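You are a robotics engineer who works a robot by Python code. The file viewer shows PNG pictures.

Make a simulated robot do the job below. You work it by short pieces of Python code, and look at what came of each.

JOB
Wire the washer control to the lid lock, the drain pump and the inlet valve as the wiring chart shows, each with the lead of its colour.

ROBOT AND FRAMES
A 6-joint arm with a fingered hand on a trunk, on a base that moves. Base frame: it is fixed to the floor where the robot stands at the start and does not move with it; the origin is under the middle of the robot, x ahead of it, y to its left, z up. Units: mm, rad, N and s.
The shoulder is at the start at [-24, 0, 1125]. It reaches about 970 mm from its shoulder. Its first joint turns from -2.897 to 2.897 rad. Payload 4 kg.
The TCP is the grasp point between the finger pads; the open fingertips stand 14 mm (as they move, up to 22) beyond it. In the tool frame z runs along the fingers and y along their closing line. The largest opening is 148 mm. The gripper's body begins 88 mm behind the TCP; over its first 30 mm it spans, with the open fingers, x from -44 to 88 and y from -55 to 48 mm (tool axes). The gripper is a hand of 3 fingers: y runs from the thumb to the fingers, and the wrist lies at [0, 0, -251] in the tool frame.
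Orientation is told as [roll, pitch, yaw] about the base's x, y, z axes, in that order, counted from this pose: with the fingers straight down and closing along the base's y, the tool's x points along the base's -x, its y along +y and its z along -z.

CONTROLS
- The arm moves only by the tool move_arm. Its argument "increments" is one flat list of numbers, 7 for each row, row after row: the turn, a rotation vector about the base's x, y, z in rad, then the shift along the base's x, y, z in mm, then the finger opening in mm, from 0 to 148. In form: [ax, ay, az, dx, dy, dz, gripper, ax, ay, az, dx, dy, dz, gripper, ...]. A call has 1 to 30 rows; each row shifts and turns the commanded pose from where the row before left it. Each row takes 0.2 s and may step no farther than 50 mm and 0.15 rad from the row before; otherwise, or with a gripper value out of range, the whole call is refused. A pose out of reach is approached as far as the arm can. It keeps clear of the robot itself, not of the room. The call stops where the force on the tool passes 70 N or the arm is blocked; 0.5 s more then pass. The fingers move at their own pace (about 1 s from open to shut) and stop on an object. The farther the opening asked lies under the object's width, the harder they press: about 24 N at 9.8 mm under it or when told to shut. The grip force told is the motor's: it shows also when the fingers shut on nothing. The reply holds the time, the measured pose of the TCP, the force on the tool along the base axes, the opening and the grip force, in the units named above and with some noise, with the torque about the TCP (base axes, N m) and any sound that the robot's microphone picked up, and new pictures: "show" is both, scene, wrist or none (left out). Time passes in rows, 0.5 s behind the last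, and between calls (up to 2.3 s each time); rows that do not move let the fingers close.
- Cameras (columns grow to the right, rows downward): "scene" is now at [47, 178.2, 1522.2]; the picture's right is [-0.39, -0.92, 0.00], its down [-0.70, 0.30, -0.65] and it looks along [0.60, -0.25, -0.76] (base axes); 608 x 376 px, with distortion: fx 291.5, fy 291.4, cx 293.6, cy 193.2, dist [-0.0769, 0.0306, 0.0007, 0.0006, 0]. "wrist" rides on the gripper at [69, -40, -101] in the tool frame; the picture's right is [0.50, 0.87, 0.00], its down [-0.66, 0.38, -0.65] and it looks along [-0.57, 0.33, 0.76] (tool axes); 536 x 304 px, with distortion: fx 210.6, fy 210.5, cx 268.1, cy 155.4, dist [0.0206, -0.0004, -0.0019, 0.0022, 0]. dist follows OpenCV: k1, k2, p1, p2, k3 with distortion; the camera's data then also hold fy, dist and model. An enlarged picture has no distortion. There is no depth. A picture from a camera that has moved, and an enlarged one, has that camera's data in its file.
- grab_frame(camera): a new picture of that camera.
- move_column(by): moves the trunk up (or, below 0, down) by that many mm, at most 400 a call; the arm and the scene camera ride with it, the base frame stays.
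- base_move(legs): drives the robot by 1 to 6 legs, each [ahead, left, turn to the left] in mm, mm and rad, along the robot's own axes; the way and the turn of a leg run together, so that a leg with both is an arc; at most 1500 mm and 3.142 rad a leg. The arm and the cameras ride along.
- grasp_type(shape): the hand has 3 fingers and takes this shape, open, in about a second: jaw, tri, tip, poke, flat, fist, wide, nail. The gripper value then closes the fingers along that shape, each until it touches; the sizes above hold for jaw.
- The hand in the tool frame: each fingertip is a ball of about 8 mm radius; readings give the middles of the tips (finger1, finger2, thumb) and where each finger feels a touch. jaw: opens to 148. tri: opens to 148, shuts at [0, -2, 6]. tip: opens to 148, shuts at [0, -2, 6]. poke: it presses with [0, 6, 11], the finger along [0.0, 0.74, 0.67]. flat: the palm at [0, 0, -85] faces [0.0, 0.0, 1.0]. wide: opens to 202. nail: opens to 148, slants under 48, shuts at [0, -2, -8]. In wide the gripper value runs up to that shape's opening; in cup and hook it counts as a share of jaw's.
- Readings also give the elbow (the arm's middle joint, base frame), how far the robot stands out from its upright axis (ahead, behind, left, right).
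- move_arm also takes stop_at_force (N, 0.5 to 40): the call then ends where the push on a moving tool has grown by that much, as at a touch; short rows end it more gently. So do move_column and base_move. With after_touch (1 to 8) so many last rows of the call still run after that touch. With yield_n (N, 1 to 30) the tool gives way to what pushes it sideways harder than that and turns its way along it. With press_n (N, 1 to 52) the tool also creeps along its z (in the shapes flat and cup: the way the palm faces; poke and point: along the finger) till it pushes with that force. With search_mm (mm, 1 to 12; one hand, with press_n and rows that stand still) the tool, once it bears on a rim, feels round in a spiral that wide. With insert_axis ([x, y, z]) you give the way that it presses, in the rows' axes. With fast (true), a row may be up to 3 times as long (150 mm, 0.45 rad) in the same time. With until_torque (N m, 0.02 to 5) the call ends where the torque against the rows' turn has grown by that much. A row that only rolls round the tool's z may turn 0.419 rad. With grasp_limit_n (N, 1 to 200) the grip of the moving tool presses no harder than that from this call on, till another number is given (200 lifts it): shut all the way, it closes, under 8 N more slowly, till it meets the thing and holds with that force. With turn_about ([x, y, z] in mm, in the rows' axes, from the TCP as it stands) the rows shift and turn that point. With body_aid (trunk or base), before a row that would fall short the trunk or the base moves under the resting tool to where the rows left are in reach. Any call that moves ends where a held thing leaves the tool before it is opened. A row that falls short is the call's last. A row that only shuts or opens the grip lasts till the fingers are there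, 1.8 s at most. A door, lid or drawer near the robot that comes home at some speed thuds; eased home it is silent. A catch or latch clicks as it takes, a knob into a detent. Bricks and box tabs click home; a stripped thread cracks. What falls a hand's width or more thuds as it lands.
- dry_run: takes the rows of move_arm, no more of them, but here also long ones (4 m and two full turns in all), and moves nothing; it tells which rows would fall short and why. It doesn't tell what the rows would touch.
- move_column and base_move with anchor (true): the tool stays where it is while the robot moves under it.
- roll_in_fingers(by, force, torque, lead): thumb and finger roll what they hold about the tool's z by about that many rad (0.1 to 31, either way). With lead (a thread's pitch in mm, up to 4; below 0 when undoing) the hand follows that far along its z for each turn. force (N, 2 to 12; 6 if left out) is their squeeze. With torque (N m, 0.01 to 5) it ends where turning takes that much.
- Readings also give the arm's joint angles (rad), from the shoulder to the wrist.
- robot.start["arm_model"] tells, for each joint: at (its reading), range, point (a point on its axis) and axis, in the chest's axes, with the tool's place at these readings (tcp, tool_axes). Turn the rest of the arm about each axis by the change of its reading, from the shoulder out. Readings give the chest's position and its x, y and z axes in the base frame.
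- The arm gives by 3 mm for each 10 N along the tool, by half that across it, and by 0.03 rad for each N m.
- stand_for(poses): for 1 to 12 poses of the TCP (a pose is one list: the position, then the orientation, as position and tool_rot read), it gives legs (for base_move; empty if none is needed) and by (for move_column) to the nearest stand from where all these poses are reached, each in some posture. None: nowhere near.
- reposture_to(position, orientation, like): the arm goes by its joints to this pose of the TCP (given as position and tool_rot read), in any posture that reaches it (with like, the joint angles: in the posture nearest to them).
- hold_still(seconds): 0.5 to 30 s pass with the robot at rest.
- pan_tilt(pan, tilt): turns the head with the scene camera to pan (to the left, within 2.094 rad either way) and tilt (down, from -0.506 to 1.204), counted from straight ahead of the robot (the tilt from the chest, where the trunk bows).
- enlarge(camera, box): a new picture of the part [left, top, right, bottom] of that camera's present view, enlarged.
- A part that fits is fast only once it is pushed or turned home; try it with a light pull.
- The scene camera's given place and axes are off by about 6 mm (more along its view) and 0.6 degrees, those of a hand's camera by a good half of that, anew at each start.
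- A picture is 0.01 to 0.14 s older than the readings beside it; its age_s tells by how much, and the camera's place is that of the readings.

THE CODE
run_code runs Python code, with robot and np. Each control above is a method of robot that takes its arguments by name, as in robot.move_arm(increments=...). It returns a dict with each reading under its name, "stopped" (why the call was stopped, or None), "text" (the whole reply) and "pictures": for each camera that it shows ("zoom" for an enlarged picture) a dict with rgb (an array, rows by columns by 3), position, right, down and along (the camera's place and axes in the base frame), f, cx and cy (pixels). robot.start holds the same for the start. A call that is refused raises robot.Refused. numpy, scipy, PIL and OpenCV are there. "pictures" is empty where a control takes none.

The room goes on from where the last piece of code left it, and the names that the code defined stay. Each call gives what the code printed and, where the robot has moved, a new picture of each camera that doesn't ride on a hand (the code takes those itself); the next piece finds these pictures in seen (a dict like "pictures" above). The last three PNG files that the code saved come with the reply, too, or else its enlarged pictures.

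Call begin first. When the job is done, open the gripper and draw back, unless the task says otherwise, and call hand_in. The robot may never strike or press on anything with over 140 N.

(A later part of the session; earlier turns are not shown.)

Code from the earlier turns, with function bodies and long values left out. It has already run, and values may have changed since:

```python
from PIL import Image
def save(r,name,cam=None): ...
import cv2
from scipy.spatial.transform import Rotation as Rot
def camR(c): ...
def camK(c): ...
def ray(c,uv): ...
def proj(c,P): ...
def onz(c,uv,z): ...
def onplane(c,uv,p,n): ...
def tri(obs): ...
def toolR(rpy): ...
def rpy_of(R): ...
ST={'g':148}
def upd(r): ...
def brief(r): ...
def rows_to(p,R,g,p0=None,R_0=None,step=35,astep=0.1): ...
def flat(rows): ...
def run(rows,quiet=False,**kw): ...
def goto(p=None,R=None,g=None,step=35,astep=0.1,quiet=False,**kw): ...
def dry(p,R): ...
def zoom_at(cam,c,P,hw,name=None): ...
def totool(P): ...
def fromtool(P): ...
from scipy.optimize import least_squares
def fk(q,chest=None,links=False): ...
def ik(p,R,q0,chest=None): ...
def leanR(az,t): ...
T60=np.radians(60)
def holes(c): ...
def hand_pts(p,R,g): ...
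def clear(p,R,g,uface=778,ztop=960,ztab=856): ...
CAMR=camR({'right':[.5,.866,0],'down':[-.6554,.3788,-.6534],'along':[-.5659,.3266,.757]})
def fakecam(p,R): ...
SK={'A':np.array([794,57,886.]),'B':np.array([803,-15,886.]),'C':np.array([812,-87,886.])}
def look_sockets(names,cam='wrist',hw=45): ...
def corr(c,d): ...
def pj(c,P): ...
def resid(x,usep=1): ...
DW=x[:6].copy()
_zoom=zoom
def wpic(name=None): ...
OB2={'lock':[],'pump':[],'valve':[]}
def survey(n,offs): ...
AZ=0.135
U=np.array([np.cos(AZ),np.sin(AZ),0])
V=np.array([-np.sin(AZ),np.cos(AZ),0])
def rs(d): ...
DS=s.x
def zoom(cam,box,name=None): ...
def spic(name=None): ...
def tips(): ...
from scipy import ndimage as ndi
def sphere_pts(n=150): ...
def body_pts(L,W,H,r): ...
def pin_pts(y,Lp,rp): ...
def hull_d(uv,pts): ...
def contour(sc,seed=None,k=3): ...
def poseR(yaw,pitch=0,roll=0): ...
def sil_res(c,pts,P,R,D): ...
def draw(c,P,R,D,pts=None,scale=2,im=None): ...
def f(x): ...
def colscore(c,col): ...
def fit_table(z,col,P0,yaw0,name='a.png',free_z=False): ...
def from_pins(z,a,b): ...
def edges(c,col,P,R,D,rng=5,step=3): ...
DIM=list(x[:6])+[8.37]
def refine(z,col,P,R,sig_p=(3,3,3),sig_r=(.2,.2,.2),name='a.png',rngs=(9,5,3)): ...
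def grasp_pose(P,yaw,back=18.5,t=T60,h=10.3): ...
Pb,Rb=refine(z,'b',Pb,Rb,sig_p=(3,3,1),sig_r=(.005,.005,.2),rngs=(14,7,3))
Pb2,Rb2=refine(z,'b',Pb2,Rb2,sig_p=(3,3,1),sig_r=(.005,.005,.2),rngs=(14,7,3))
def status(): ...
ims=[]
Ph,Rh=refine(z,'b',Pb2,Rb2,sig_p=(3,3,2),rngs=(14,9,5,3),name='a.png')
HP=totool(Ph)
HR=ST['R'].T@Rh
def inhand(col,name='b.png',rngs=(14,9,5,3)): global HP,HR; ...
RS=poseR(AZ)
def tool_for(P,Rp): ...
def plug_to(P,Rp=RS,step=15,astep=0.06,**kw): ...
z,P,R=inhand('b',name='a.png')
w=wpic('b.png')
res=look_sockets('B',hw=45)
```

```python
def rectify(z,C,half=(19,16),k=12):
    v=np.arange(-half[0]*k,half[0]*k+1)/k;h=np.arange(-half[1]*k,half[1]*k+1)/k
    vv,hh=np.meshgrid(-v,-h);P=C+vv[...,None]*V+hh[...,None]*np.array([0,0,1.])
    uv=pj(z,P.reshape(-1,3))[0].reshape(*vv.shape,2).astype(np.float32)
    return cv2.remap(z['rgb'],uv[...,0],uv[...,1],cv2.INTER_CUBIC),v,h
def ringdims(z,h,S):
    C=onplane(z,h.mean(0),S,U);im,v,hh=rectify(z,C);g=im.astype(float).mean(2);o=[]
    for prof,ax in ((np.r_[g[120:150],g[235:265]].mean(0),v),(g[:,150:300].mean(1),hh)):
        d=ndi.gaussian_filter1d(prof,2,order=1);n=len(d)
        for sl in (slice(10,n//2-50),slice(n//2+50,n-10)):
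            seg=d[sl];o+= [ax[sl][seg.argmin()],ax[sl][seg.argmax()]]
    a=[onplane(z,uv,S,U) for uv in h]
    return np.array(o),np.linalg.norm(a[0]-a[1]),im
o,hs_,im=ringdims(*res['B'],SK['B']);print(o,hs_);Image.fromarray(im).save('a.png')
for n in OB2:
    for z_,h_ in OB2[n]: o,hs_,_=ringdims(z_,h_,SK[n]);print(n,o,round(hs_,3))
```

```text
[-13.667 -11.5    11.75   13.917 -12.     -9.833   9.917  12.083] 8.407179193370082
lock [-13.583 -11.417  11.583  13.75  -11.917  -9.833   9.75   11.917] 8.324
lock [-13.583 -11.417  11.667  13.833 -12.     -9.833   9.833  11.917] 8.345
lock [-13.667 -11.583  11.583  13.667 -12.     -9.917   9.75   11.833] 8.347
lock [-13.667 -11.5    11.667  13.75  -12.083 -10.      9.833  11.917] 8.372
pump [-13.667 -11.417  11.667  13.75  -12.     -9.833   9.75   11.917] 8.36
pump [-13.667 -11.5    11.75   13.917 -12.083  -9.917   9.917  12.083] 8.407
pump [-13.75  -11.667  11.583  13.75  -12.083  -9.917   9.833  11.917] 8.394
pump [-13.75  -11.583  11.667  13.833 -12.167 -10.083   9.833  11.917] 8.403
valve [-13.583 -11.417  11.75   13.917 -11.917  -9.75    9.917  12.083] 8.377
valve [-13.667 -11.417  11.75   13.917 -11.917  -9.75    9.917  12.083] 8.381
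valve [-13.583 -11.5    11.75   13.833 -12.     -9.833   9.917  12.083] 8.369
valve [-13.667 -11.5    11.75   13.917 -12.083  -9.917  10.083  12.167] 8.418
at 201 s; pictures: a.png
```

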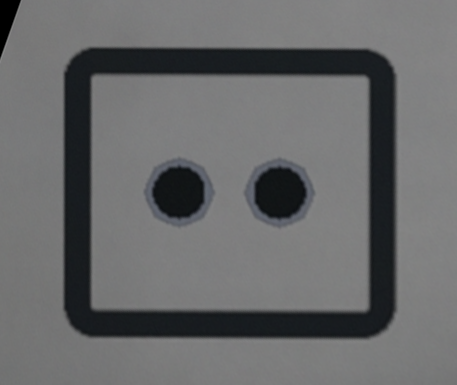

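```python
ZU=np.array([0,0,1.]);RV,RZ=12.67,10.92
def fit_socket(z,C0):
    im=cv2.GaussianBlur(z['rgb'].astype(np.float32),(0,0),0.8);g=im.mean(2);chroma=(im.max(2)-im.min(2))/(g+20)
    H,W=g.shape;C=np.array(C0,float)
    def samp(P):
        uv=pj(z,P)[0]
        if uv.min()<1 or uv[:,0].max()>W-2 or uv[:,1].max()>H-2: return None
        return uv,ndi.map_coordinates(g,uv.T[::-1],order=1),ndi.map_coordinates(chroma,uv.T[::-1],order=1)
    for rng in (4.5,2.6,2.4):
        ts=np.arange(-rng,rng+.001,.04);ob=[]
        for n,t,d,ext in ((V,ZU,RV,8),(-V,ZU,RV,8),(ZU,V,RZ,10),(-ZU,V,RZ,10)):
            for s_ in np.arange(-ext,ext+.1,1.):
                a=samp(C+n*d+t*s_+ts[:,None]*n)
                if a is None: continue
                uv,pr,ch=a;dd=ndi.gaussian_filter1d(pr,3,order=1,mode='nearest');i,j=dd.argmin(),dd.argmax()
                if not(1.7<ts[j]-ts[i]<2.6) or ch[max(i-15,0):j+15].max()>0.25 or pr[(i+j)//2]>0.55*min(pr[max(i-15,0)],pr[min(j+15,len(ts)-1)]): continue
                ob.append((ray(z,(uv[i]+uv[j])/2)[1],n,d))
        if len(ob)<8: print('few socket edges',len(ob));return C,len(ob)
        D=np.array([o[0] for o in ob]);N=np.array([o[1] for o in ob]);dd_=np.array([o[2] for o in ob]);o0=z['position']
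        def ff(x):
            P=o0+D*(((x-o0)@U)/(D@U))[:,None];return np.r_[(((P-x)*N).sum(1)-dd_)/0.1,(x-C0)/1.5]
        C=least_squares(ff,C,loss='soft_l1').x
    cnt=[int((N@n>.9).sum()) for n in (V,-V,ZU,-ZU)]
    return C,cnt
def measure(col,n,name='a.png',rngs=(12,7,4,3),hold=True,verbose=True):
    global HP,HR
    if hold: upd(robot.hold_still(seconds=0.5))
    w=wpic();P=fromtool(HP);R=ST['R']@HR
    zs=zoom_at('wrist',w,SK[n],48);C,cnt=fit_socket(zs,SK[n])
    z=zoom_at('wrist',w,P-10*R[:,0]+R[:,2]*2,56)
    P,R=refine(z,col,P,R,sig_p=(1.5,1.5,1.5),sig_r=(.1,.1,.1),rngs=rngs,name=None)
    HP=totool(P);HR=ST['R'].T@R
    im1=draw(z,P,R,DIM,scale=1.5);im2=cv2.resize(zs['rgb'],None,fx=1.5,fy=1.5,interpolation=cv2.INTER_CUBIC)
    tip=P+R[:,0]*DIM[4];off=(tip-C)@RS;ang=Rot.from_matrix(RS.T@R).as_euler('ZYX')
    def S(P): return np.round(((pj(zs,P)[0]+.5)*1.5-.5)*16).astype(np.int32)
    cv2.polylines(im2,[S([C+V*a*RV+ZU*b*RZ for a,b in((1,1),(1,-1),(-1,-1),(-1,1))])],True,(0,255,0),1,cv2.LINE_AA,4)
    for sgn in (1,-1):
        a=tip+R[:,1]*sgn*4.19;a=a-U*((a-C)@U);cv2.circle(im2,tuple(int(t) for t in S(a)[0]),50,(255,0,0),-1,cv2.LINE_AA,4)
    Image.fromarray(np.vstack([im1,im2])).save(name)
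    print('socket dev',(C-SK[n])@RS,cnt,'| tip offset u,v,z',off,'ypr',ang,'HP',HP,'F',ST['r'].get('mean force'))
    return off,ang,P,R,C
off,ang,P,R,C=measure('b','B')
def adjust(off,ang,P,R,C,gap,**kw):
    # bring the pin tips to gap before the face, on the axis
    p,Rt=tool_for(C-U*(gap+DIM[4]),RS);return goto(p,Rt,step=5,astep=0.03,**kw)
adjust(off,ang,P,R,C,12)
off,ang,P,R,C=measure('b','B',name='b.png')
```

```text
face [766.948 -17.137 885.206] ypr [ 0.125  0.023 -0.   ] n 109 med px 0.26 sd [0.273 0.176 0.262 0.012 0.007 0.006]
socket dev [-0.319  0.151  0.59 ] [17, 17, 21, 21] | tip offset u,v,z [-27.21   -2.563  -0.069] ypr [-0.01   0.023 -0.   ] HP [-1.517 -2.312 21.865] F [0.19, 0.11, -0.56]
t 202.5 pos [764.0, -16.3, 897.3] rot [0.791, 0.901, -2.098] F [-0.1, 0.0, -0.1] T [-0.02, 0.0, 0.0] gap 18.2 24.0 stop None
face [781.785 -11.711 885.144] ypr [0.145 0.007 0.001] n 108 med px 0.3 sd [0.298 0.182 0.274 0.013 0.007 0.007]
socket dev [0.628 0.614 0.439] [17, 17, 17, 17] | tip offset u,v,z [-12.722   0.53    0.158] ypr [0.01  0.007 0.001] HP [-1.551 -3.243 22.011] F [-0.06, -0.01, -0.29]
at 203 s; pictures: scene, a.png, b.png
```

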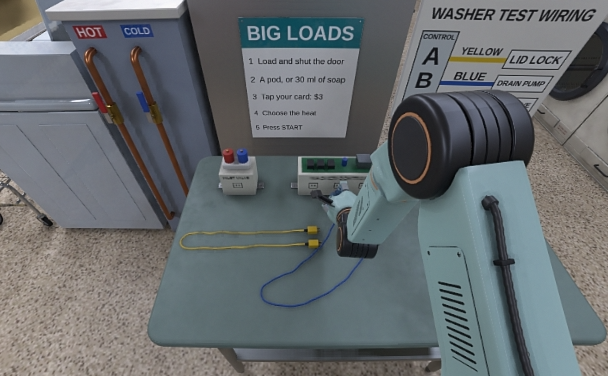

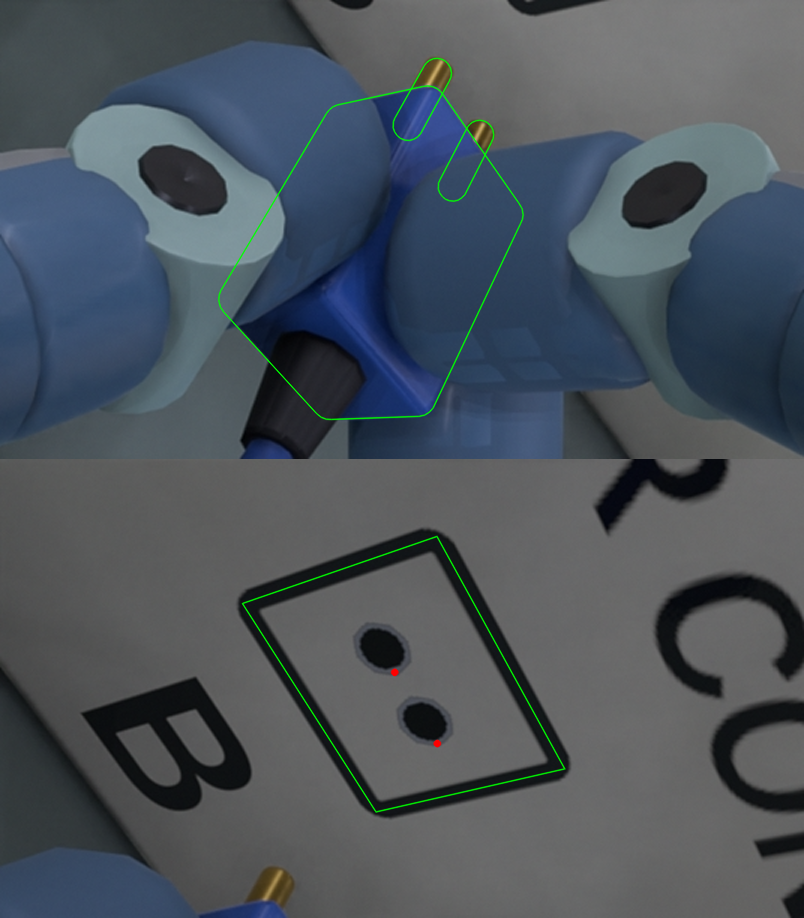

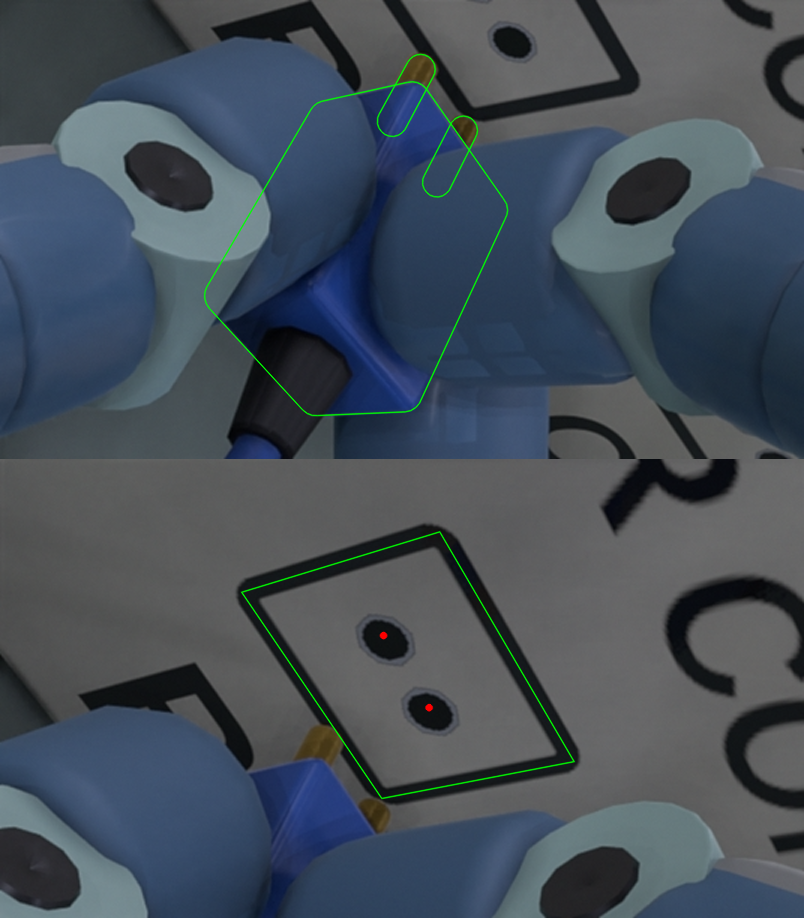

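```python
def nudge(off,gap,**kw):
    d=RS@(np.array([-gap,0,0])-off);n=int(max(1,np.ceil(np.linalg.norm(d)/4)))
    return run([[0,0,0,*(d/n),ST['g']]]*n,**kw)
nudge(off,4)
off,ang,P,R,C=measure('b','B',name='a.png')
```

```text
t 204.1 pos [771.3, -15.9, 897.6] rot [0.791, 0.901, -2.098] F [0.5, 0.0, -0.4] T [0.01, 0.0, 0.02] gap 18.2 23.8 stop None
face [790.364 -11.402 884.39 ] ypr [ 0.138  0.013 -0.002] n 105 med px 0.45 sd [0.309 0.191 0.285 0.012 0.007 0.007]
socket dev [ 0.335  0.17  -0.302] [17, 0, 21, 11] | tip offset u,v,z [-3.887  0.059  0.089] ypr [ 0.003  0.013 -0.002] HP [-2.01  -3.235 23.379] F [-0.2, 0.13, -0.14]
at 205 s; pictures: scene, a.png
```

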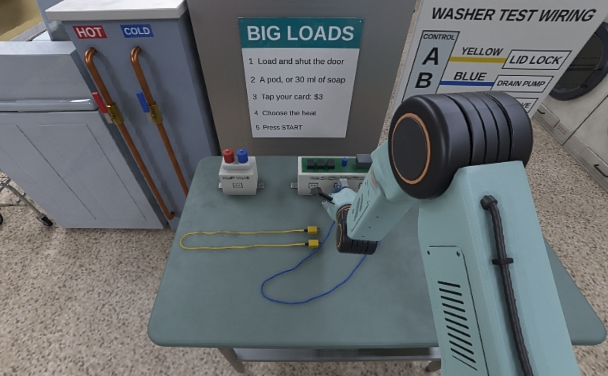

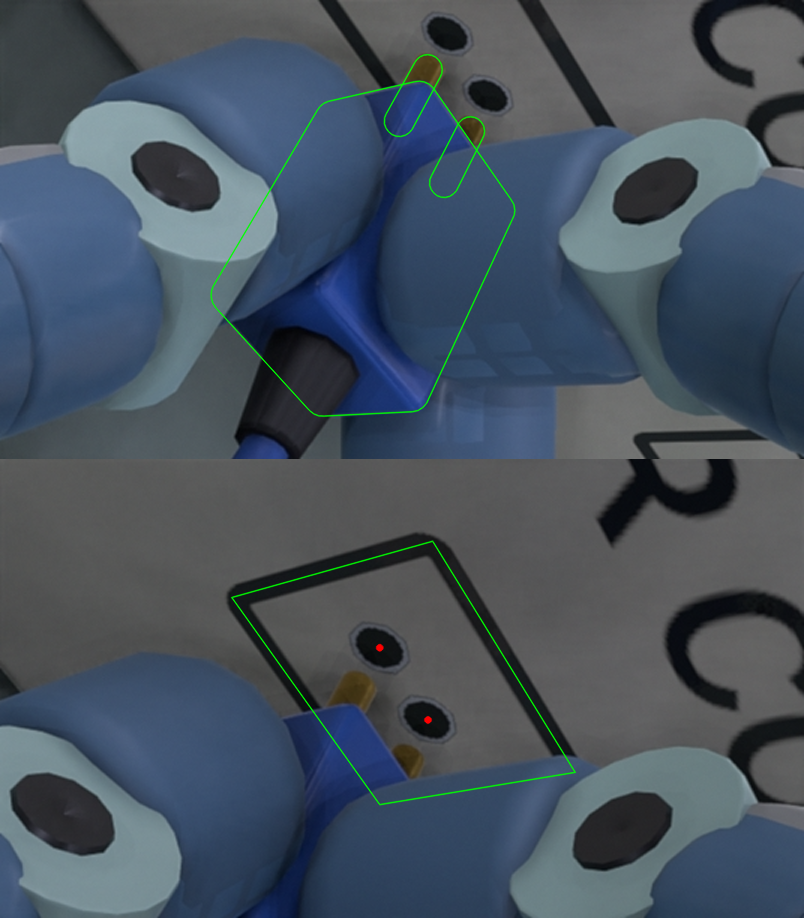

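```python
r=run([[0,0,0,*(U*1.0),ST['g']]]*7,stop_at_force=6);status()
off,ang,P,R,C=measure('b','B',name='a.png')
```

```text
t 206.5 pos [777.2, -14.8, 897.8] rot [0.791, 0.9, -2.1] F [-1.9, -0.2, -0.5] T [-0.02, 0.06, 0.02] gap 18.2 24.1 stop None
gap 18.2 gf 24.1 tips [[0.9, 2.1, -0.8], [-12.8, 8.3, 5.5], [0.1, -15.2, 5.6]] touch [[-2.6, 0.3, 4.7], [-11.1, 3.4, 5.2], [-2.4, -11.6, 5.0]]
face [796.276 -11.838 885.161] ypr [0.115 0.053 0.002] n 96 med px 0.28 sd [0.309 0.19  0.291 0.015 0.006 0.007]
socket dev [ 0.212 -0.923  1.029] [16, 0, 16, 0] | tip offset u,v,z [ 2.021 -0.273 -0.823] ypr [-0.02   0.053  0.002] HP [-2.435 -1.879 22.84 ] F [-2.22, -0.54, -0.18]
at 207 s; pictures: scene, a.png
```

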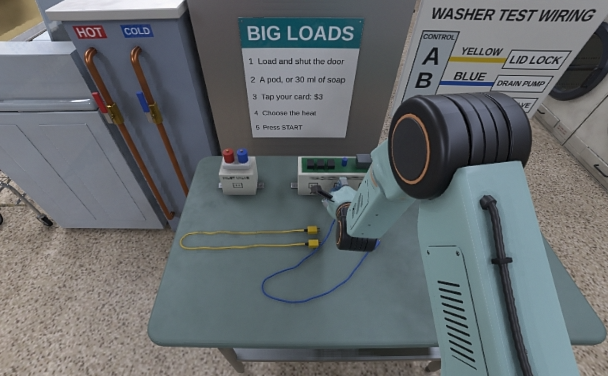

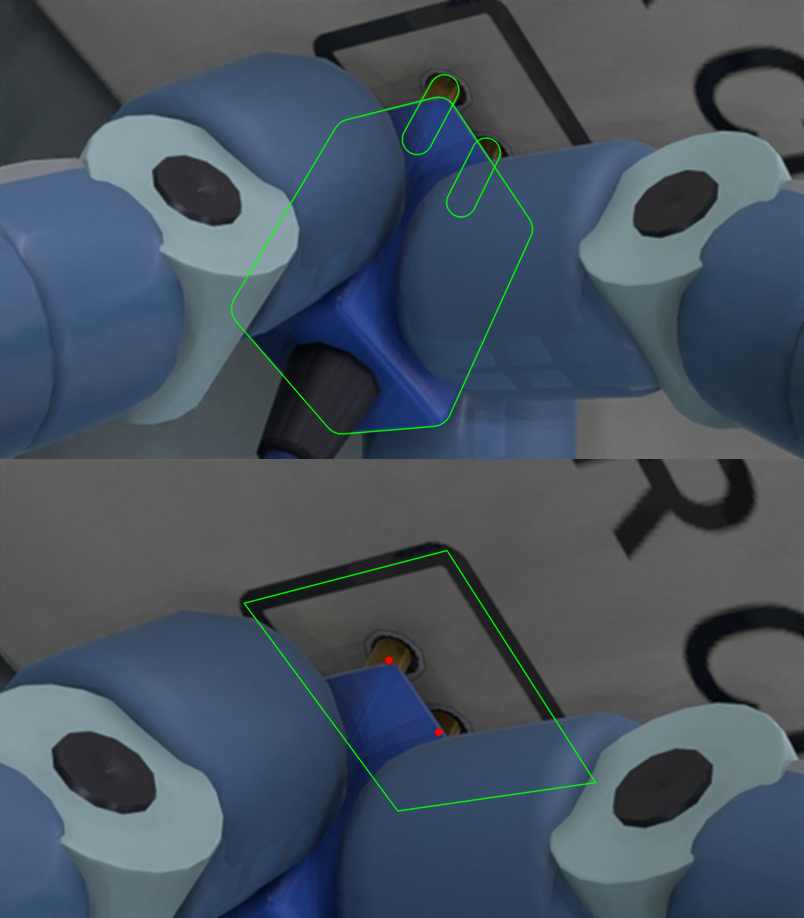

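```python
def sounds(r): return [l for l in r['text'].split('\n') if any(k in l.lower() for k in ('sound','click','heard','thud','snap'))]
def push(n,d=1.5,fmax=16):
    for i in range(n):
        r=run([[0,0,0,*(U*d),ST['g']]]+[[0,0,0,0,0,0,ST['g']]]*3,quiet=True)
        F=np.array(r.get('mean force',r['wrist_force']))@RS
        print(i,'u %.1f'%((ST['p']-SK[CUR])@U),'F',F.round(1),r['stopped'],sounds(r),r['fingertips'])
        if -F[0]>fmax or r['stopped']: break
CUR='B';push(5)
off,ang,P,R,C=measure('b','B',name='a.png')
```

```text
0 u -25.5 F [-4.  -0.1  0.4] None [] [[1.3, 1.3, -1.1], [-13.3, 7.0, 3.8], [0.1, -15.2, 5.6]]
1 u -22.9 F [-5.4  0.3  0.5] None [] [[0.6, 2.3, 0.0], [-13.3, 7.0, 3.8], [0.1, -15.2, 5.6]]
2 u -23.2 F [-7.3  0.5  0.3] None [] [[0.6, 2.3, 0.0], [-13.3, 7.0, 3.8], [0.1, -15.2, 5.6]]
3 u -22.1 F [-8.9  0.5  1.1] None [] [[0.6, 2.3, 0.0], [-13.3, 7.0, 3.8], [0.1, -15.2, 5.6]]
4 u -21.7 F [-10.    0.3   1. ] None [] [[0.6, 2.3, 0.0], [-13.3, 7.0, 3.8], [0.1, -15.2, 5.6]]
face [800.301 -11.183 884.694] ypr [0.121 0.061 0.015] n 52 med px 0.02 sd [0.545 0.275 0.365 0.032 0.032 0.023]
socket dev [ 0.574 -0.372  1.04 ] [12, 0, 6, 0] | tip offset u,v,z [ 5.734 -0.661 -1.372] ypr [-0.014  0.061  0.015] HP [-3.096 -1.545 23.137] F [-10.29, -1.55, 0.92]
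at 214 s; pictures: scene, a.png
```

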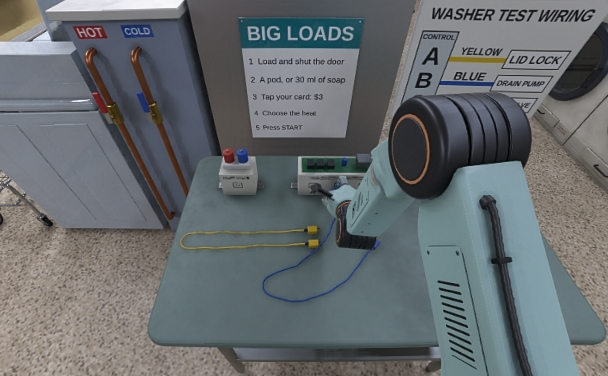

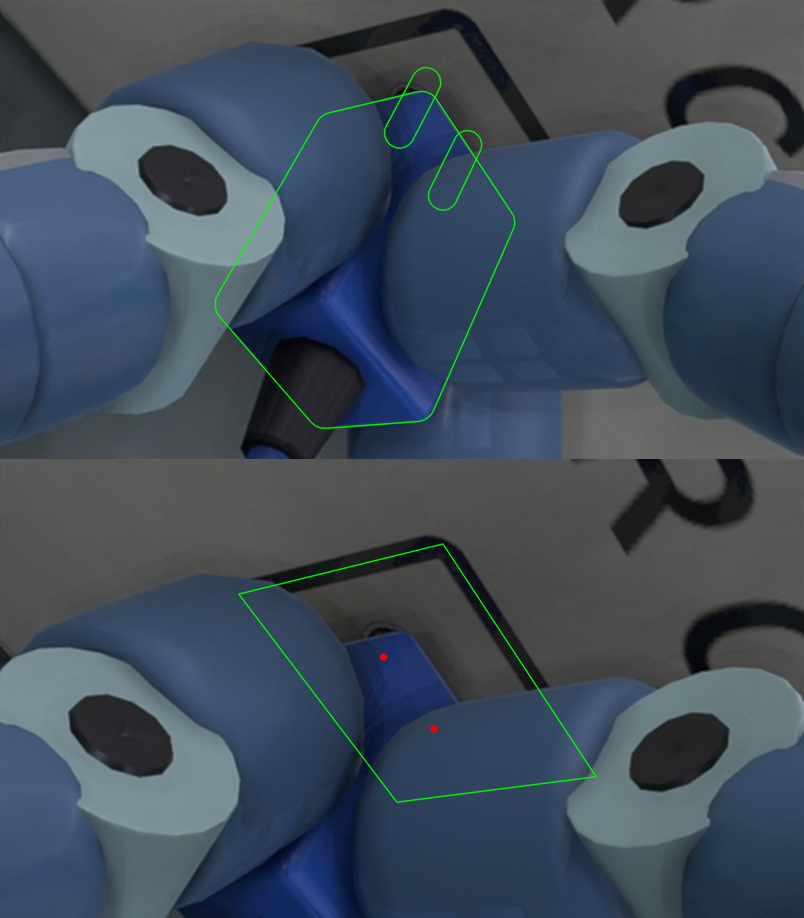

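```python
push(6,fmax=22)
off,ang,P,R,C=measure('b','B',name='a.png')
```

```text
0 u -21.2 F [-11.9   0.7   1.3] None [] [[0.6, 2.3, 0.0], [-13.3, 7.0, 3.8], [0.1, -15.2, 5.6]]
1 u -18.7 F [-8.7  0.3  0.4] None ['heard: snap'] [[0.6, 2.3, 0.0], [-13.3, 7.0, 3.8], [0.1, -15.2, 5.6]]
2 u -17.1 F [-10.9  -1.2   0.4] None [] [[0.6, 2.3, 0.0], [-13.3, 7.0, 3.8], [0.1, -15.2, 5.6]]
3 u -16.8 F [-12.6  -0.3   0.4] None [] [[0.6, 2.3, 0.0], [-14.0, 8.3, 3.6], [0.1, -15.2, 5.6]]
4 u -16.6 F [-14.8   0.2   1.3] None [] [[0.6, 2.3, 0.0], [-14.0, 8.3, 3.6], [0.1, -15.2, 5.6]]
5 u -15.2 F [-16.9   0.3   1.5] None [] [[0.6, 2.3, 0.0], [-14.0, 8.3, 3.6], [0.1, -15.2, 5.6]]
face [803.569 -10.243 885.388] ypr [0.115 0.1   0.11 ] n 61 med px 0.29 sd [0.401 0.306 0.387 0.018 0.008 0.013]
socket dev [ 0.854 -0.731  2.248] [7, 0, 5, 0] | tip offset u,v,z [ 8.791  0.133 -2.223] ypr [-0.02  0.1   0.11] HP [-2.909 -0.89  19.469] F [-17.3, -1.66, 1.49]
at 222 s; pictures: scene, a.png
```

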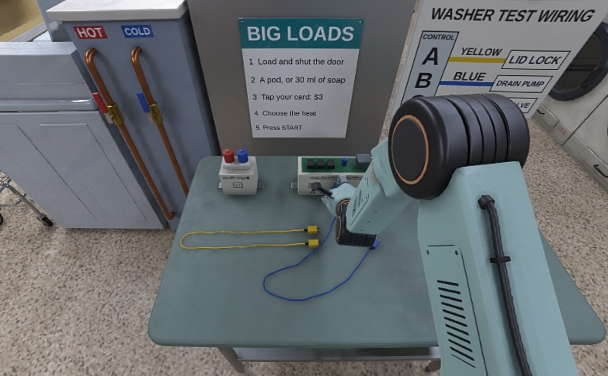

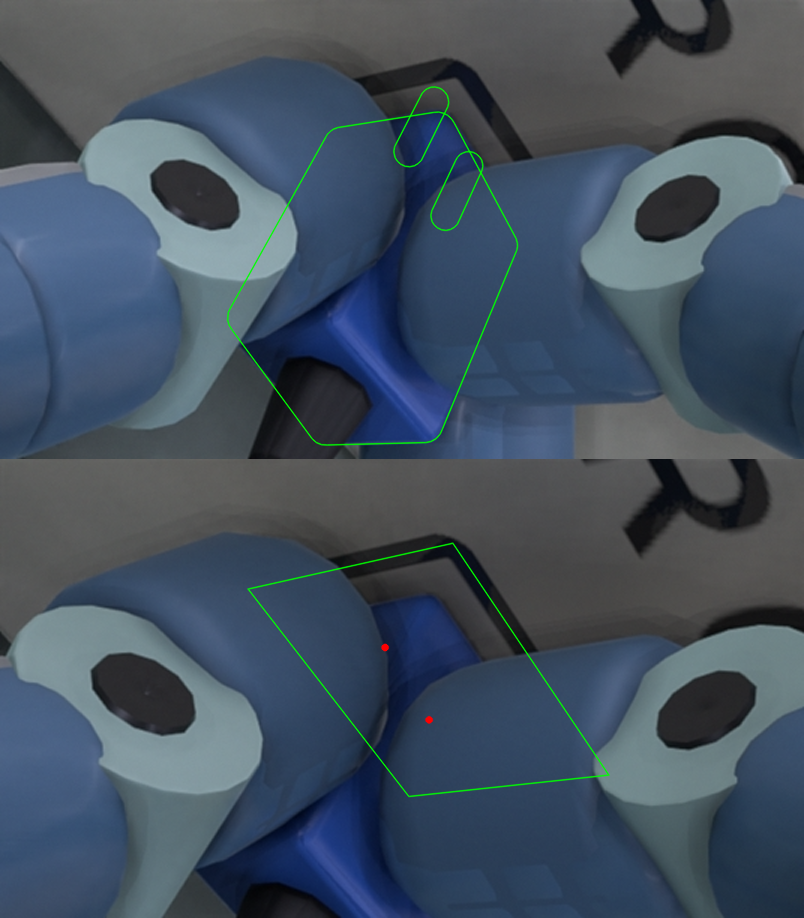

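```python
def force():
    r=upd(robot.hold_still(seconds=0.6));return np.array(r['mean force'])@RS
def ease(target=0.0,k=1.8):
    for i in range(8):
        F=force();e=target-F[0]
        print('u %.1f'%((ST['p']-SK[CUR])@U),'F',F.round(1),sounds(ST['r']))
        if abs(e)<0.7: break
        d=-U*np.clip(e/k,-4,4)+V*np.clip(F[1]/4,-.5,.5)+ZU*np.clip(F[2]/4,-.5,.5)
        r=run([[0,0,0,*d,ST['g']]],quiet=True)
        if sounds(r): print(sounds(r))
ease(0);ease(3);status()
w=wpic();zoom_at('wrist',w,SK['B']-U*10,60,'a.png')
ease(0)
```

```text
u -15.2 F [-17.1   0.8   1. ] []
u -15.6 F [-10.9   0.5   0.6] []
u -17.4 F [-3.9  0.3 -0.2] []
u -17.5 F [-1.2  0.1 -3.3] []
u -17.8 F [ 2.4  0.1 -0.3] []
u -17.7 F [0.6 0.  0.2] []
u -17.7 F [0.4 0.1 0.2] []
u -18.6 F [ 4.1  0.3 -0.1] []
u -18.6 F [4.4 0.1 0.1] []
u -18.5 F [ 2.4 -0.   0.5] []
gap 18.3 gf 24.3 tips [[1.3, 2.2, -1.0], [-12.7, 8.4, 4.0], [0.1, -14.3, 4.6]] touch [[-2.4, 1.1, 5.5], [-10.7, 3.6, 3.3], [-2.4, -11.0, 5.4]]
u -18.5 F [ 2.4 -0.2  0.2] []
u -18.2 F [0.2 0.3 0.8] []
at 237 s; pictures: scene, a.png
```

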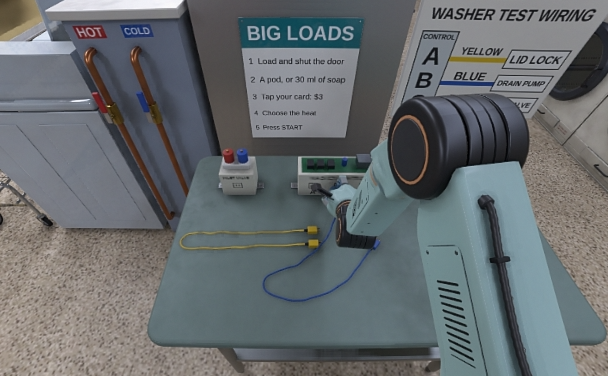

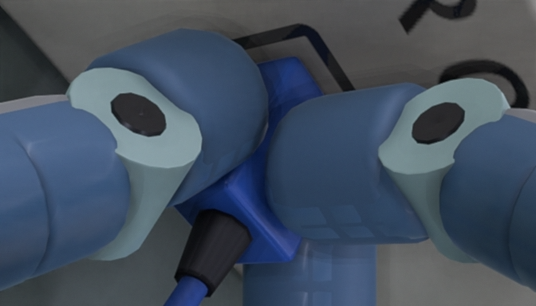

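```python
def step(d,g,n=3):
    r=run([[0,0,0,*d,g]]+[[0,0,0,0,0,0,g]]*n,quiet=True)
    print('g',g,'u %.1f'%((ST['p']-SK[CUR])@U),'F',(np.array(r.get('mean force',r['wrist_force']))@RS).round(1),'gf',r['gripper_force'],r['fingertips'],r.get('touch'),sounds(r),r['stopped'])
step([0,0,0],15);step([0,0,0],20);step(-U*1.0,24)
w=wpic();zoom_at('wrist',w,SK['B']-U*10,60,'a.png')
```

```text
g 15 u -18.6 F [-2.7  0.3  0.2] gf 8.3 [[4.0, 3.1, -0.4], [-14.2, 8.8, 4.8], [0.0, -16.9, 5.1]] [None, [-10.5, 4.0, 5.4], [-4.1, -11.4, 6.2]] [] None
g 20 u -16.6 F [-1.1  0.3  1. ] gf 0.0 [[4.0, 3.1, -0.4], [-14.8, 9.7, 5.1], [-0.1, -17.4, 6.3]] [None, [-13.3, 4.5, 4.7], [-4.2, -11.9, 6.0]] [] None
g 24 u -18.7 F [0.1 0.6 0.3] gf 0.1 [[5.6, 3.9, -0.1], [-15.7, 10.1, 5.5], [0.0, -19.6, 4.5]] [None, None, [-2.7, -12.5, 5.2]] [] None
at 240 s; pictures: scene, a.png
```

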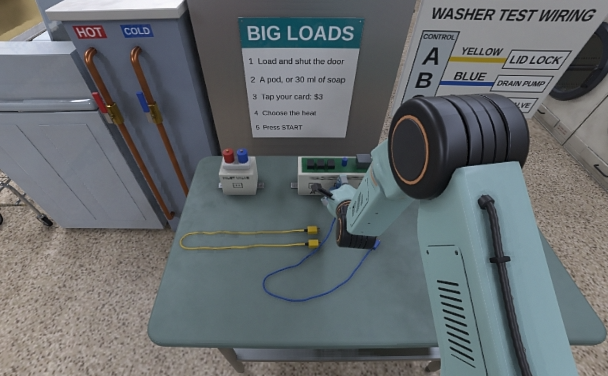

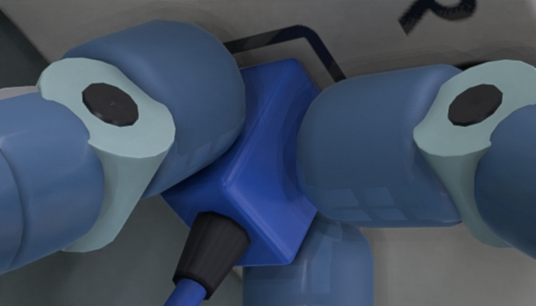

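```python
step(-U*2,28);step(-U*7+ZU*2,32);step(-U*8+ZU*12,40)
goto(ST['p']-U*25+ZU*12,g=80,step=10)
def check(col,n,name='a.png'):
    upd(robot.hold_still(seconds=0.5));w=wpic();z=zoom_at('wrist',w,SK[n]-U*10,55)
    C,cnt=fit_socket(z,SK[n]);P,R=refine(z,col,C,RS,sig_p=(2,2,2),sig_r=(.1,.1,.1),rngs=(12,7,4,3),name=name)
    print('socket dev',(C-SK[n])@RS,cnt,'face offset',(P-C)@RS,'ypr',Rot.from_matrix(RS.T@R).as_euler('ZYX'));return z
z=check('b','B');wpic('b.png')
```

```text
g 28 u -20.9 F [-0.6 -0.  -0.3] gf 0.1 [[16.8, 8.7, 4.6], [-17.3, 11.4, 5.9], [0.3, -21.4, 6.4]] [[20.5, 10.9, 12.1], None, None] [] None
g 32 u -26.4 F [-0.   0.2 -0.1] gf 0.1 [[20.7, 12.5, 6.2], [-20.6, 11.7, 5.8], [0.0, -23.3, 6.6]] None [] None
g 40 u -34.0 F [-0.6 -0.2  0.3] gf 0.0 [[25.0, 14.3, 5.6], [-24.4, 13.5, 6.6], [-0.1, -27.8, 6.4]] None [] None
t 244.4 pos [743.9, -18.0, 921.1] rot [0.793, 0.9, -2.098] F [-0.3, -0.3, -0.6] T [0.0, 0.02, -0.02] gap 79.1 0.0 stop None
face [802.806 -10.175 884.914] ypr [0.135 0.004 0.004] n 139 med px 0.07 sd [0.301 0.104 0.227 0.01  0.009 0.006]
socket dev [-0.455 -0.407  0.788] [8, 6, 5, 3] face offset [ 0.587  0.155 -0.358] ypr [0.    0.004 0.004]
at 245 s; pictures: scene, a.png, b.png
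```

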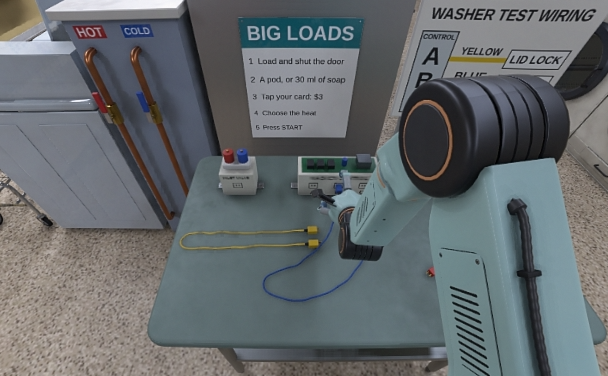

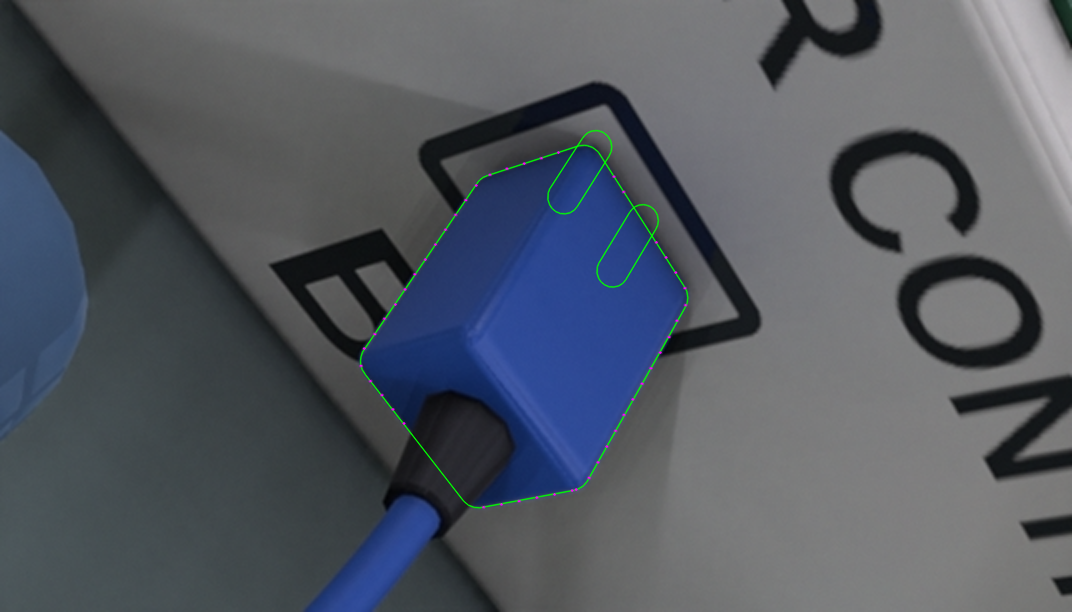

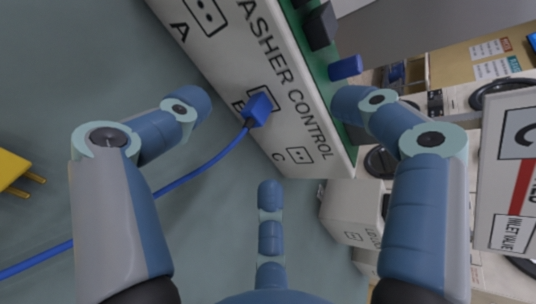

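```python
def safe_goto(p,R,g=None,**kw):
    rows=rows_to(p,R,ST['g'] if g is None else g,step=30);q=np.array(ST['r']['joint angles']);pp=ST['p'].copy();RR=ST['R'].copy();worst=0
    for r_ in rows:
        pp=pp+r_[3:6];RR=Rot.from_rotvec(r_[:3]).as_matrix()@RR;q2,e=ik(pp,RR,q);worst=max(worst,e);dq=abs(q2-q).max();q=q2
        if dq>0.5: print('big joint step',dq)
    if worst>1: print('NOT MOVED: ik err',worst,q);return None
    return goto(p,R,g=g,**kw)
safe_goto(ST['p']+[-30,-20,20],ST['R'],g=60,quiet=True)
safe_goto(np.array([640,-120,900.]),leanR(-0.6,T60))
print(ST['r']['joint angles'])
w=wpic('a.png');zb=zoom_at('wrist',w,[640,-120,846],70,'b.png')
```

```text
t 247.8 pos [640.5, -121.7, 900.8] rot [0.72, 0.849, -2.882] F [0.2, 0.8, -0.3] T [-0.01, -0.01, -0.02] gap 59.2 0.2 stop None
[-0.394, 0.649, 0.0, 2.272, 1.189, -1.058, 0.92]
at 248 s; pictures: scene, a.png, b.png
```

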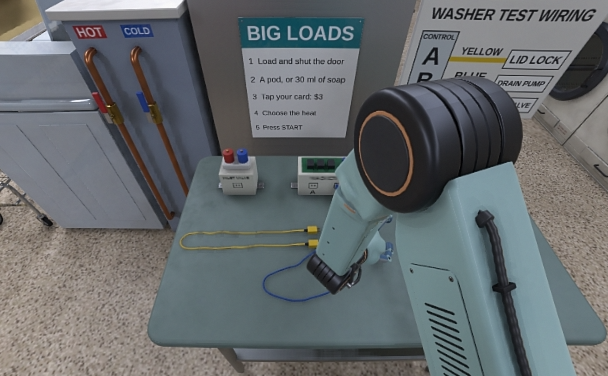

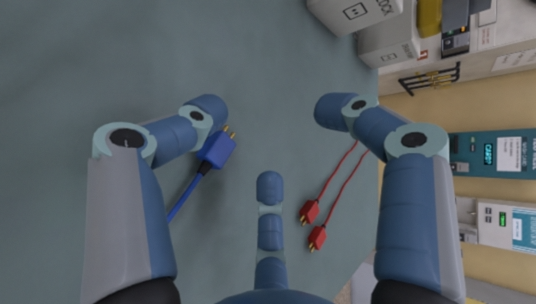

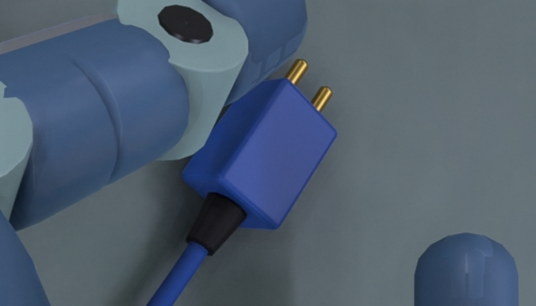

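```python
def table_fit(z,col,P,R,name='a.png',rngs=(14,7,4,3)):
    return refine(z,col,P,R,sig_p=(3,3,1),sig_r=(.2,.2,.2),rngs=rngs,name=name)
def yaw_of(R): return np.arctan2(R[1,0],R[0,0])
def relook(col,name='a.png',hw=70):
    global Pp,Rp
    w=wpic();z=zoom_at('wrist',w,Pp-10*Rp[:,0],hw);Pp,Rp=table_fit(z,col,Pp,Rp,name);print('tips in plug frame',((tips()-Pp)@poseR(yaw_of(Rp))).round(1).tolist())
def hover(col,back=19):
    pg,Rg=grasp_pose(Pp,yaw_of(Rp),back=back)
    if safe_goto(pg+[0,0,38],Rg,g=48,quiet=True) is None: return
    run([[0,0,0,0,0,0,40]]*2,quiet=True)
    goto(pg+[0,0,22],Rg,quiet=True);upd(robot.hold_still(seconds=0.5));relook(col)
def lower(col,back=19):
    pg,Rg=grasp_pose(Pp,yaw_of(Rp),back=back)
    r=goto(pg+[0,0,5],Rg,g=38,step=2.5,stop_at_force=2.5);status();relook(col);return r
def pinch(col,back=19):
    global HP,HR
    pg,Rg=grasp_pose(Pp,yaw_of(Rp),back=back);d=pg-ST['p'];d[2]=0
    if np.linalg.norm(d)>0.8: run([[0,0,0,*(d*0.8),ST['g']]],quiet=True)
    run([[0,0,0,0,0,0,31]]*2,quiet=True)
    r=run([[0,0,0,0,0,-0.6,31]]*12,stop_at_force=2);status()
    run([[0,0,0,0,0,0,26]]*3,quiet=True)
    r=run([[0,0,0,0,0,-0.5,26]]*5,stop_at_force=2.5);status()
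    r=run([[0,0,0,0,0,-0.6,21]]*3);status()
    for g in (16,11,5):
        r=run([[0,0,0,0,0,0,g]]*4,quiet=True)
        print(g,r['gripper_force'],[((fromtool(t)-Pp)@Rp).round(1).tolist() if t is not None else None for t in r.get('touch') or []])
    w=wpic();z=zoom_at('wrist',w,Pp-10*Rp[:,0],56)
    P,R=refine(z,col,Pp,Rp,sig_p=(3,3,2),rngs=(16,9,5,3),name='a.png');HP=totool(P);HR=ST['R'].T@R;print(HP)
P0,y0=from_pins(zb,(302,64),(326,91));Pp,Rp=table_fit(zb,'b',P0,poseR(y0))
hover('b');lower('b');wpic('b.png')
```

```text
face [ 650.665 -125.353  846.654] ypr [-0.566  0.003  0.005] n 183 med px 0.21 sd [0.052 0.17  0.236 0.011 0.011 0.005]
face [ 649.45  -126.381  847.901] ypr [-0.564  0.001  0.007] n 140 med px 0.23 sd [0.08  0.257 0.278 0.011 0.01  0.006]
tips in plug frame [[-0.4, 0.9, 55.7], [-20.7, -22.5, 20.5], [-21.2, 25.6, 20.1]]
t 252.4 pos [633.9, -117.7, 865.9] rot [0.707, 0.847, -2.852] F [1.2, 0.0, 0.0] T [0.02, -0.06, 0.01] gap 37.9 0.1 stop None
gap 37.9 gf 0.1 tips [[23.1, 14.4, 6.2], [-22.6, 13.1, 6.4], [-0.4, -26.7, 5.7]] touch None
face [ 650.716 -125.35   846.929] ypr [-0.561  0.001  0.017] n 189 med px 0.24 sd [0.071 0.191 0.188 0.01  0.008 0.005]
tips in plug frame [[0.7, -3.5, 39.4], [-19.4, -25.1, 4.4], [-20.3, 20.5, 4.3]]
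at 252 s; pictures: scene, a.png, b.png
```

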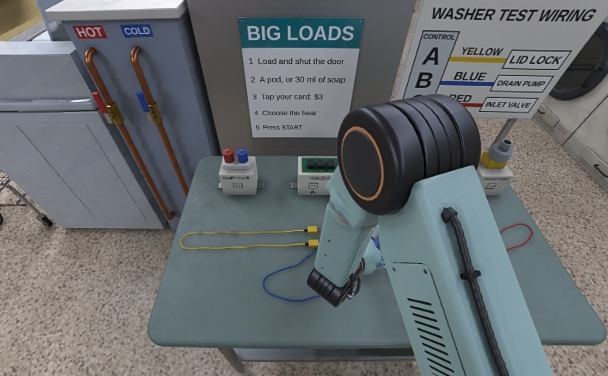

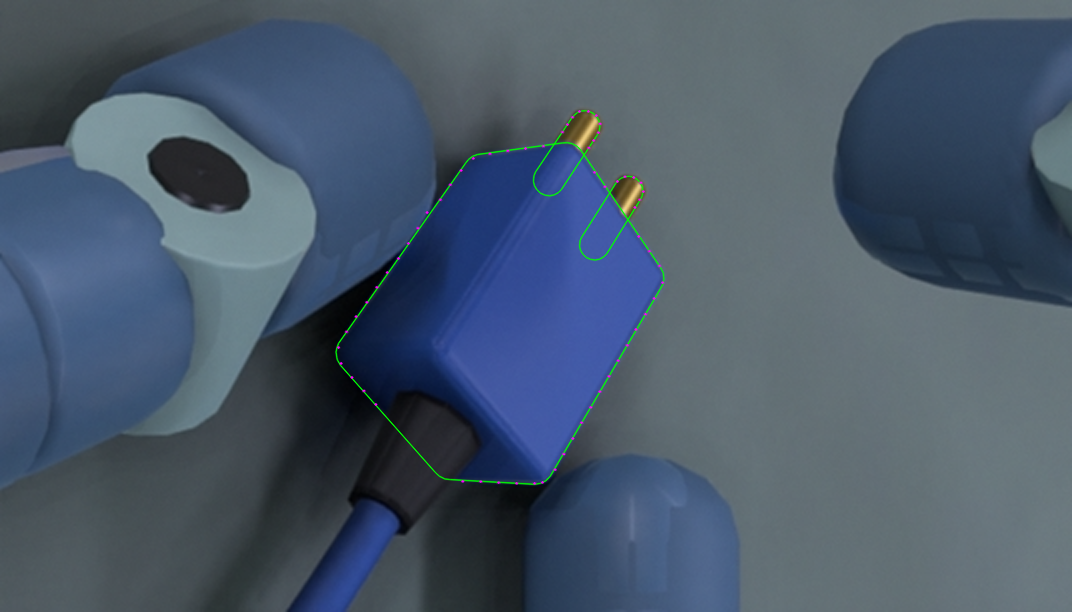

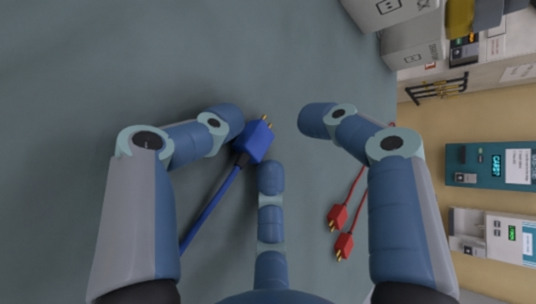

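```python
for i in range(5):
    r=upd(robot.move_arm(increments=[0,0,0,0,0,[2.5,-2.5,2.5,-2.5,0][i],38],show='wrist'));c=r['pictures']['wrist']
    c2=robot.grab_frame(camera='wrist')['pictures']['wrist']
    print(ST['p'],totool(c['position']),totool(c2['position']),Rot.from_matrix(CAMR.T@ST['R'].T@camR(c)).as_rotvec())
relook('b')
```

```text
[ 634.4 -117.   867.4] [  69.078  -40.984 -102.278] [  69.078  -40.984 -102.278] [ 0.001  0.    -0.   ]
[ 633.1 -117.3  864.9] [  69.828  -41.018 -100.65 ] [  69.828  -41.018 -100.65 ] [-0.002 -0.001  0.   ]
[ 633.9 -117.1  868.3] [  69.156  -41.585 -100.944] [  69.156  -41.585 -100.944] [-0.001 -0.001  0.   ]
[ 634.2 -117.   864.7] [  67.528  -40.62  -102.348] [  67.528  -40.62  -102.348] [-0.001 -0.001  0.001]
[ 634.2 -117.1  864.7] [  67.528  -40.62  -102.348] [  67.528  -40.62  -102.348] [-0.002 -0.001  0.001]
face [ 648.33  -125.318  845.535] ypr [-0.562  0.001  0.014] n 191 med px 0.24 sd [0.071 0.19  0.188 0.01  0.008 0.005]
tips in plug frame [[2.7, -1.5, 39.6], [-17.3, -23.2, 4.6], [-18.3, 22.4, 4.5]]
at 255 s; pictures: scene, a.png
```

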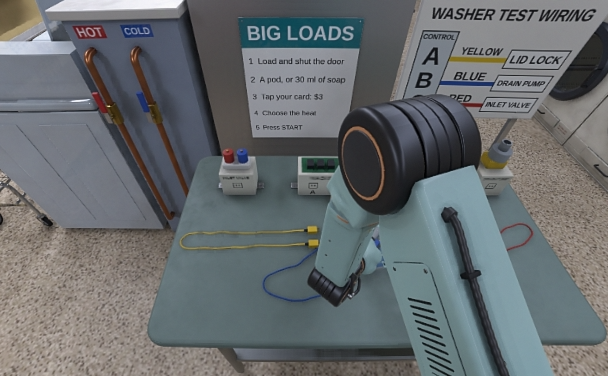

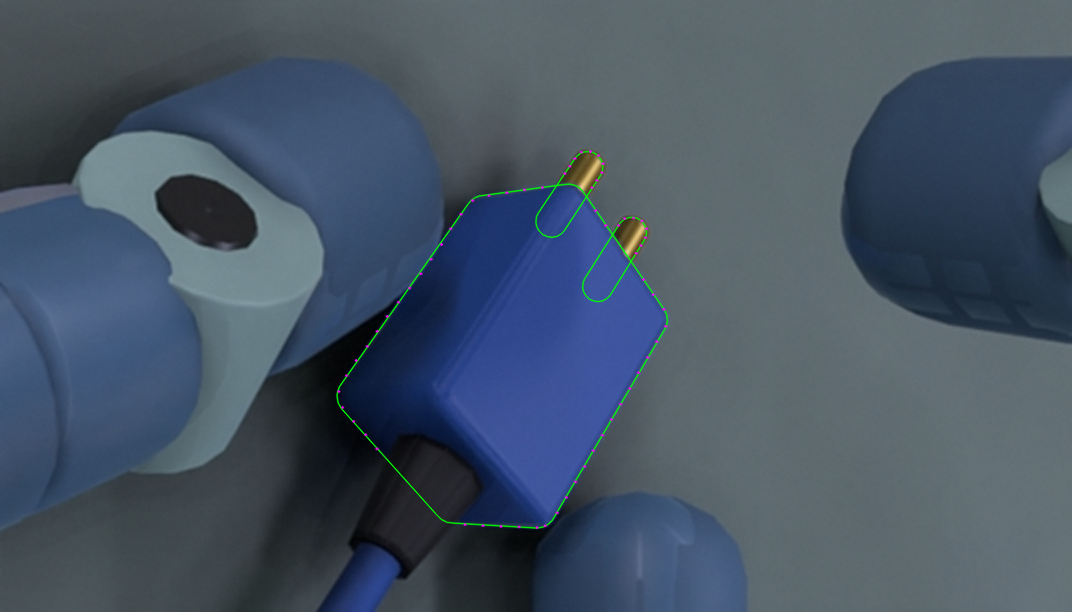

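```python
CAMP=np.array([69.3,-40,-101.])
def tie(c):
    o=dict(c);o['position']=fromtool(CAMP);return corr(o,DW)
def zoom(cam,box,name=None):
    c=_zoom(cam,box,name); return tie(c) if cam=='wrist' else corr(c,DS)
def wpic(name=None):
    c=robot.grab_frame(camera='wrist')['pictures']['wrist']
    if name: Image.fromarray(c['rgb']).save(name)
    return tie(c)
relook('b');pinch('b')
```

```text
face [ 650.292 -126.2    846.396] ypr [-0.561 -0.     0.014] n 191 med px 0.24 sd [0.07  0.188 0.187 0.01  0.008 0.005]
tips in plug frame [[0.6, -1.8, 38.7], [-19.5, -23.5, 3.8], [-20.4, 22.1, 3.7]]
t 259.1 pos [633.7, -115.0, 861.7] rot [0.708, 0.848, -2.851] F [0.3, 0.6, 0.9] T [-0.03, 0.02, 0.03] gap 30.6 0.1 stop stopped in row 9: the force on the tool changed by as much as was asked; the commanded pose now lies on the row's line, as far along as the tool got
gap 30.6 gf 0.1 tips [[19.8, 12.2, 5.5], [-19.8, 11.8, 5.8], [-0.2, -23.2, 6.6]] touch [None, [-27.5, 11.2, 10.9], [-5.2, -25.6, 14.9]]
t 261.8 pos [633.4, -115.9, 861.0] rot [0.708, 0.848, -2.851] F [0.1, -0.7, 2.0] T [-0.02, 0.01, 0.05] gap 25.4 0.1 stop stopped in row 5: the force on the tool changed by as much as was asked; the commanded pose now lies on the row's line, as far along as the tool got
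gap 25.4 gf 0.1 tips [[17.7, 11.2, 5.8], [-17.8, 10.9, 5.7], [0.0, -19.8, 6.4]] touch [None, [-25.4, 10.5, 11.6], [-4.8, -22.0, 15.9]]
t 262.6 pos [634.6, -115.9, 860.0] rot [0.708, 0.848, -2.851] F [-0.6, -0.1, 1.0] T [0.0, 0.01, -0.02] gap 22.7 3.6 stop None
gap 22.7 gf 3.6 tips [[11.4, 6.6, 4.3], [-13.4, 10.3, 4.3], [-0.1, -17.1, 4.3]] touch [None, [-12.4, 4.0, 3.9], [-2.7, -13.0, 6.3]]
16 8.5 [None, [-18.1, -8.7, 6.6], [-17.6, 9.8, 3.6]]
11 12.5 [[-14.1, -2.1, 7.8], [-18.5, -8.8, 4.5], [-18.2, 10.2, 4.1]]
5 23.5 [[-13.4, -0.4, 9.4], [-17.8, -9.2, 4.8], [-18.1, 9.6, 4.7]]
face [ 653.59  -126.424  848.186] ypr [-0.519 -0.007 -0.   ] n 115 med px 0.28 sd [0.146 0.372 0.333 0.01  0.01  0.006]
[ 0.946 -0.903 24.786]
at 266 s; pictures: scene, a.png
```

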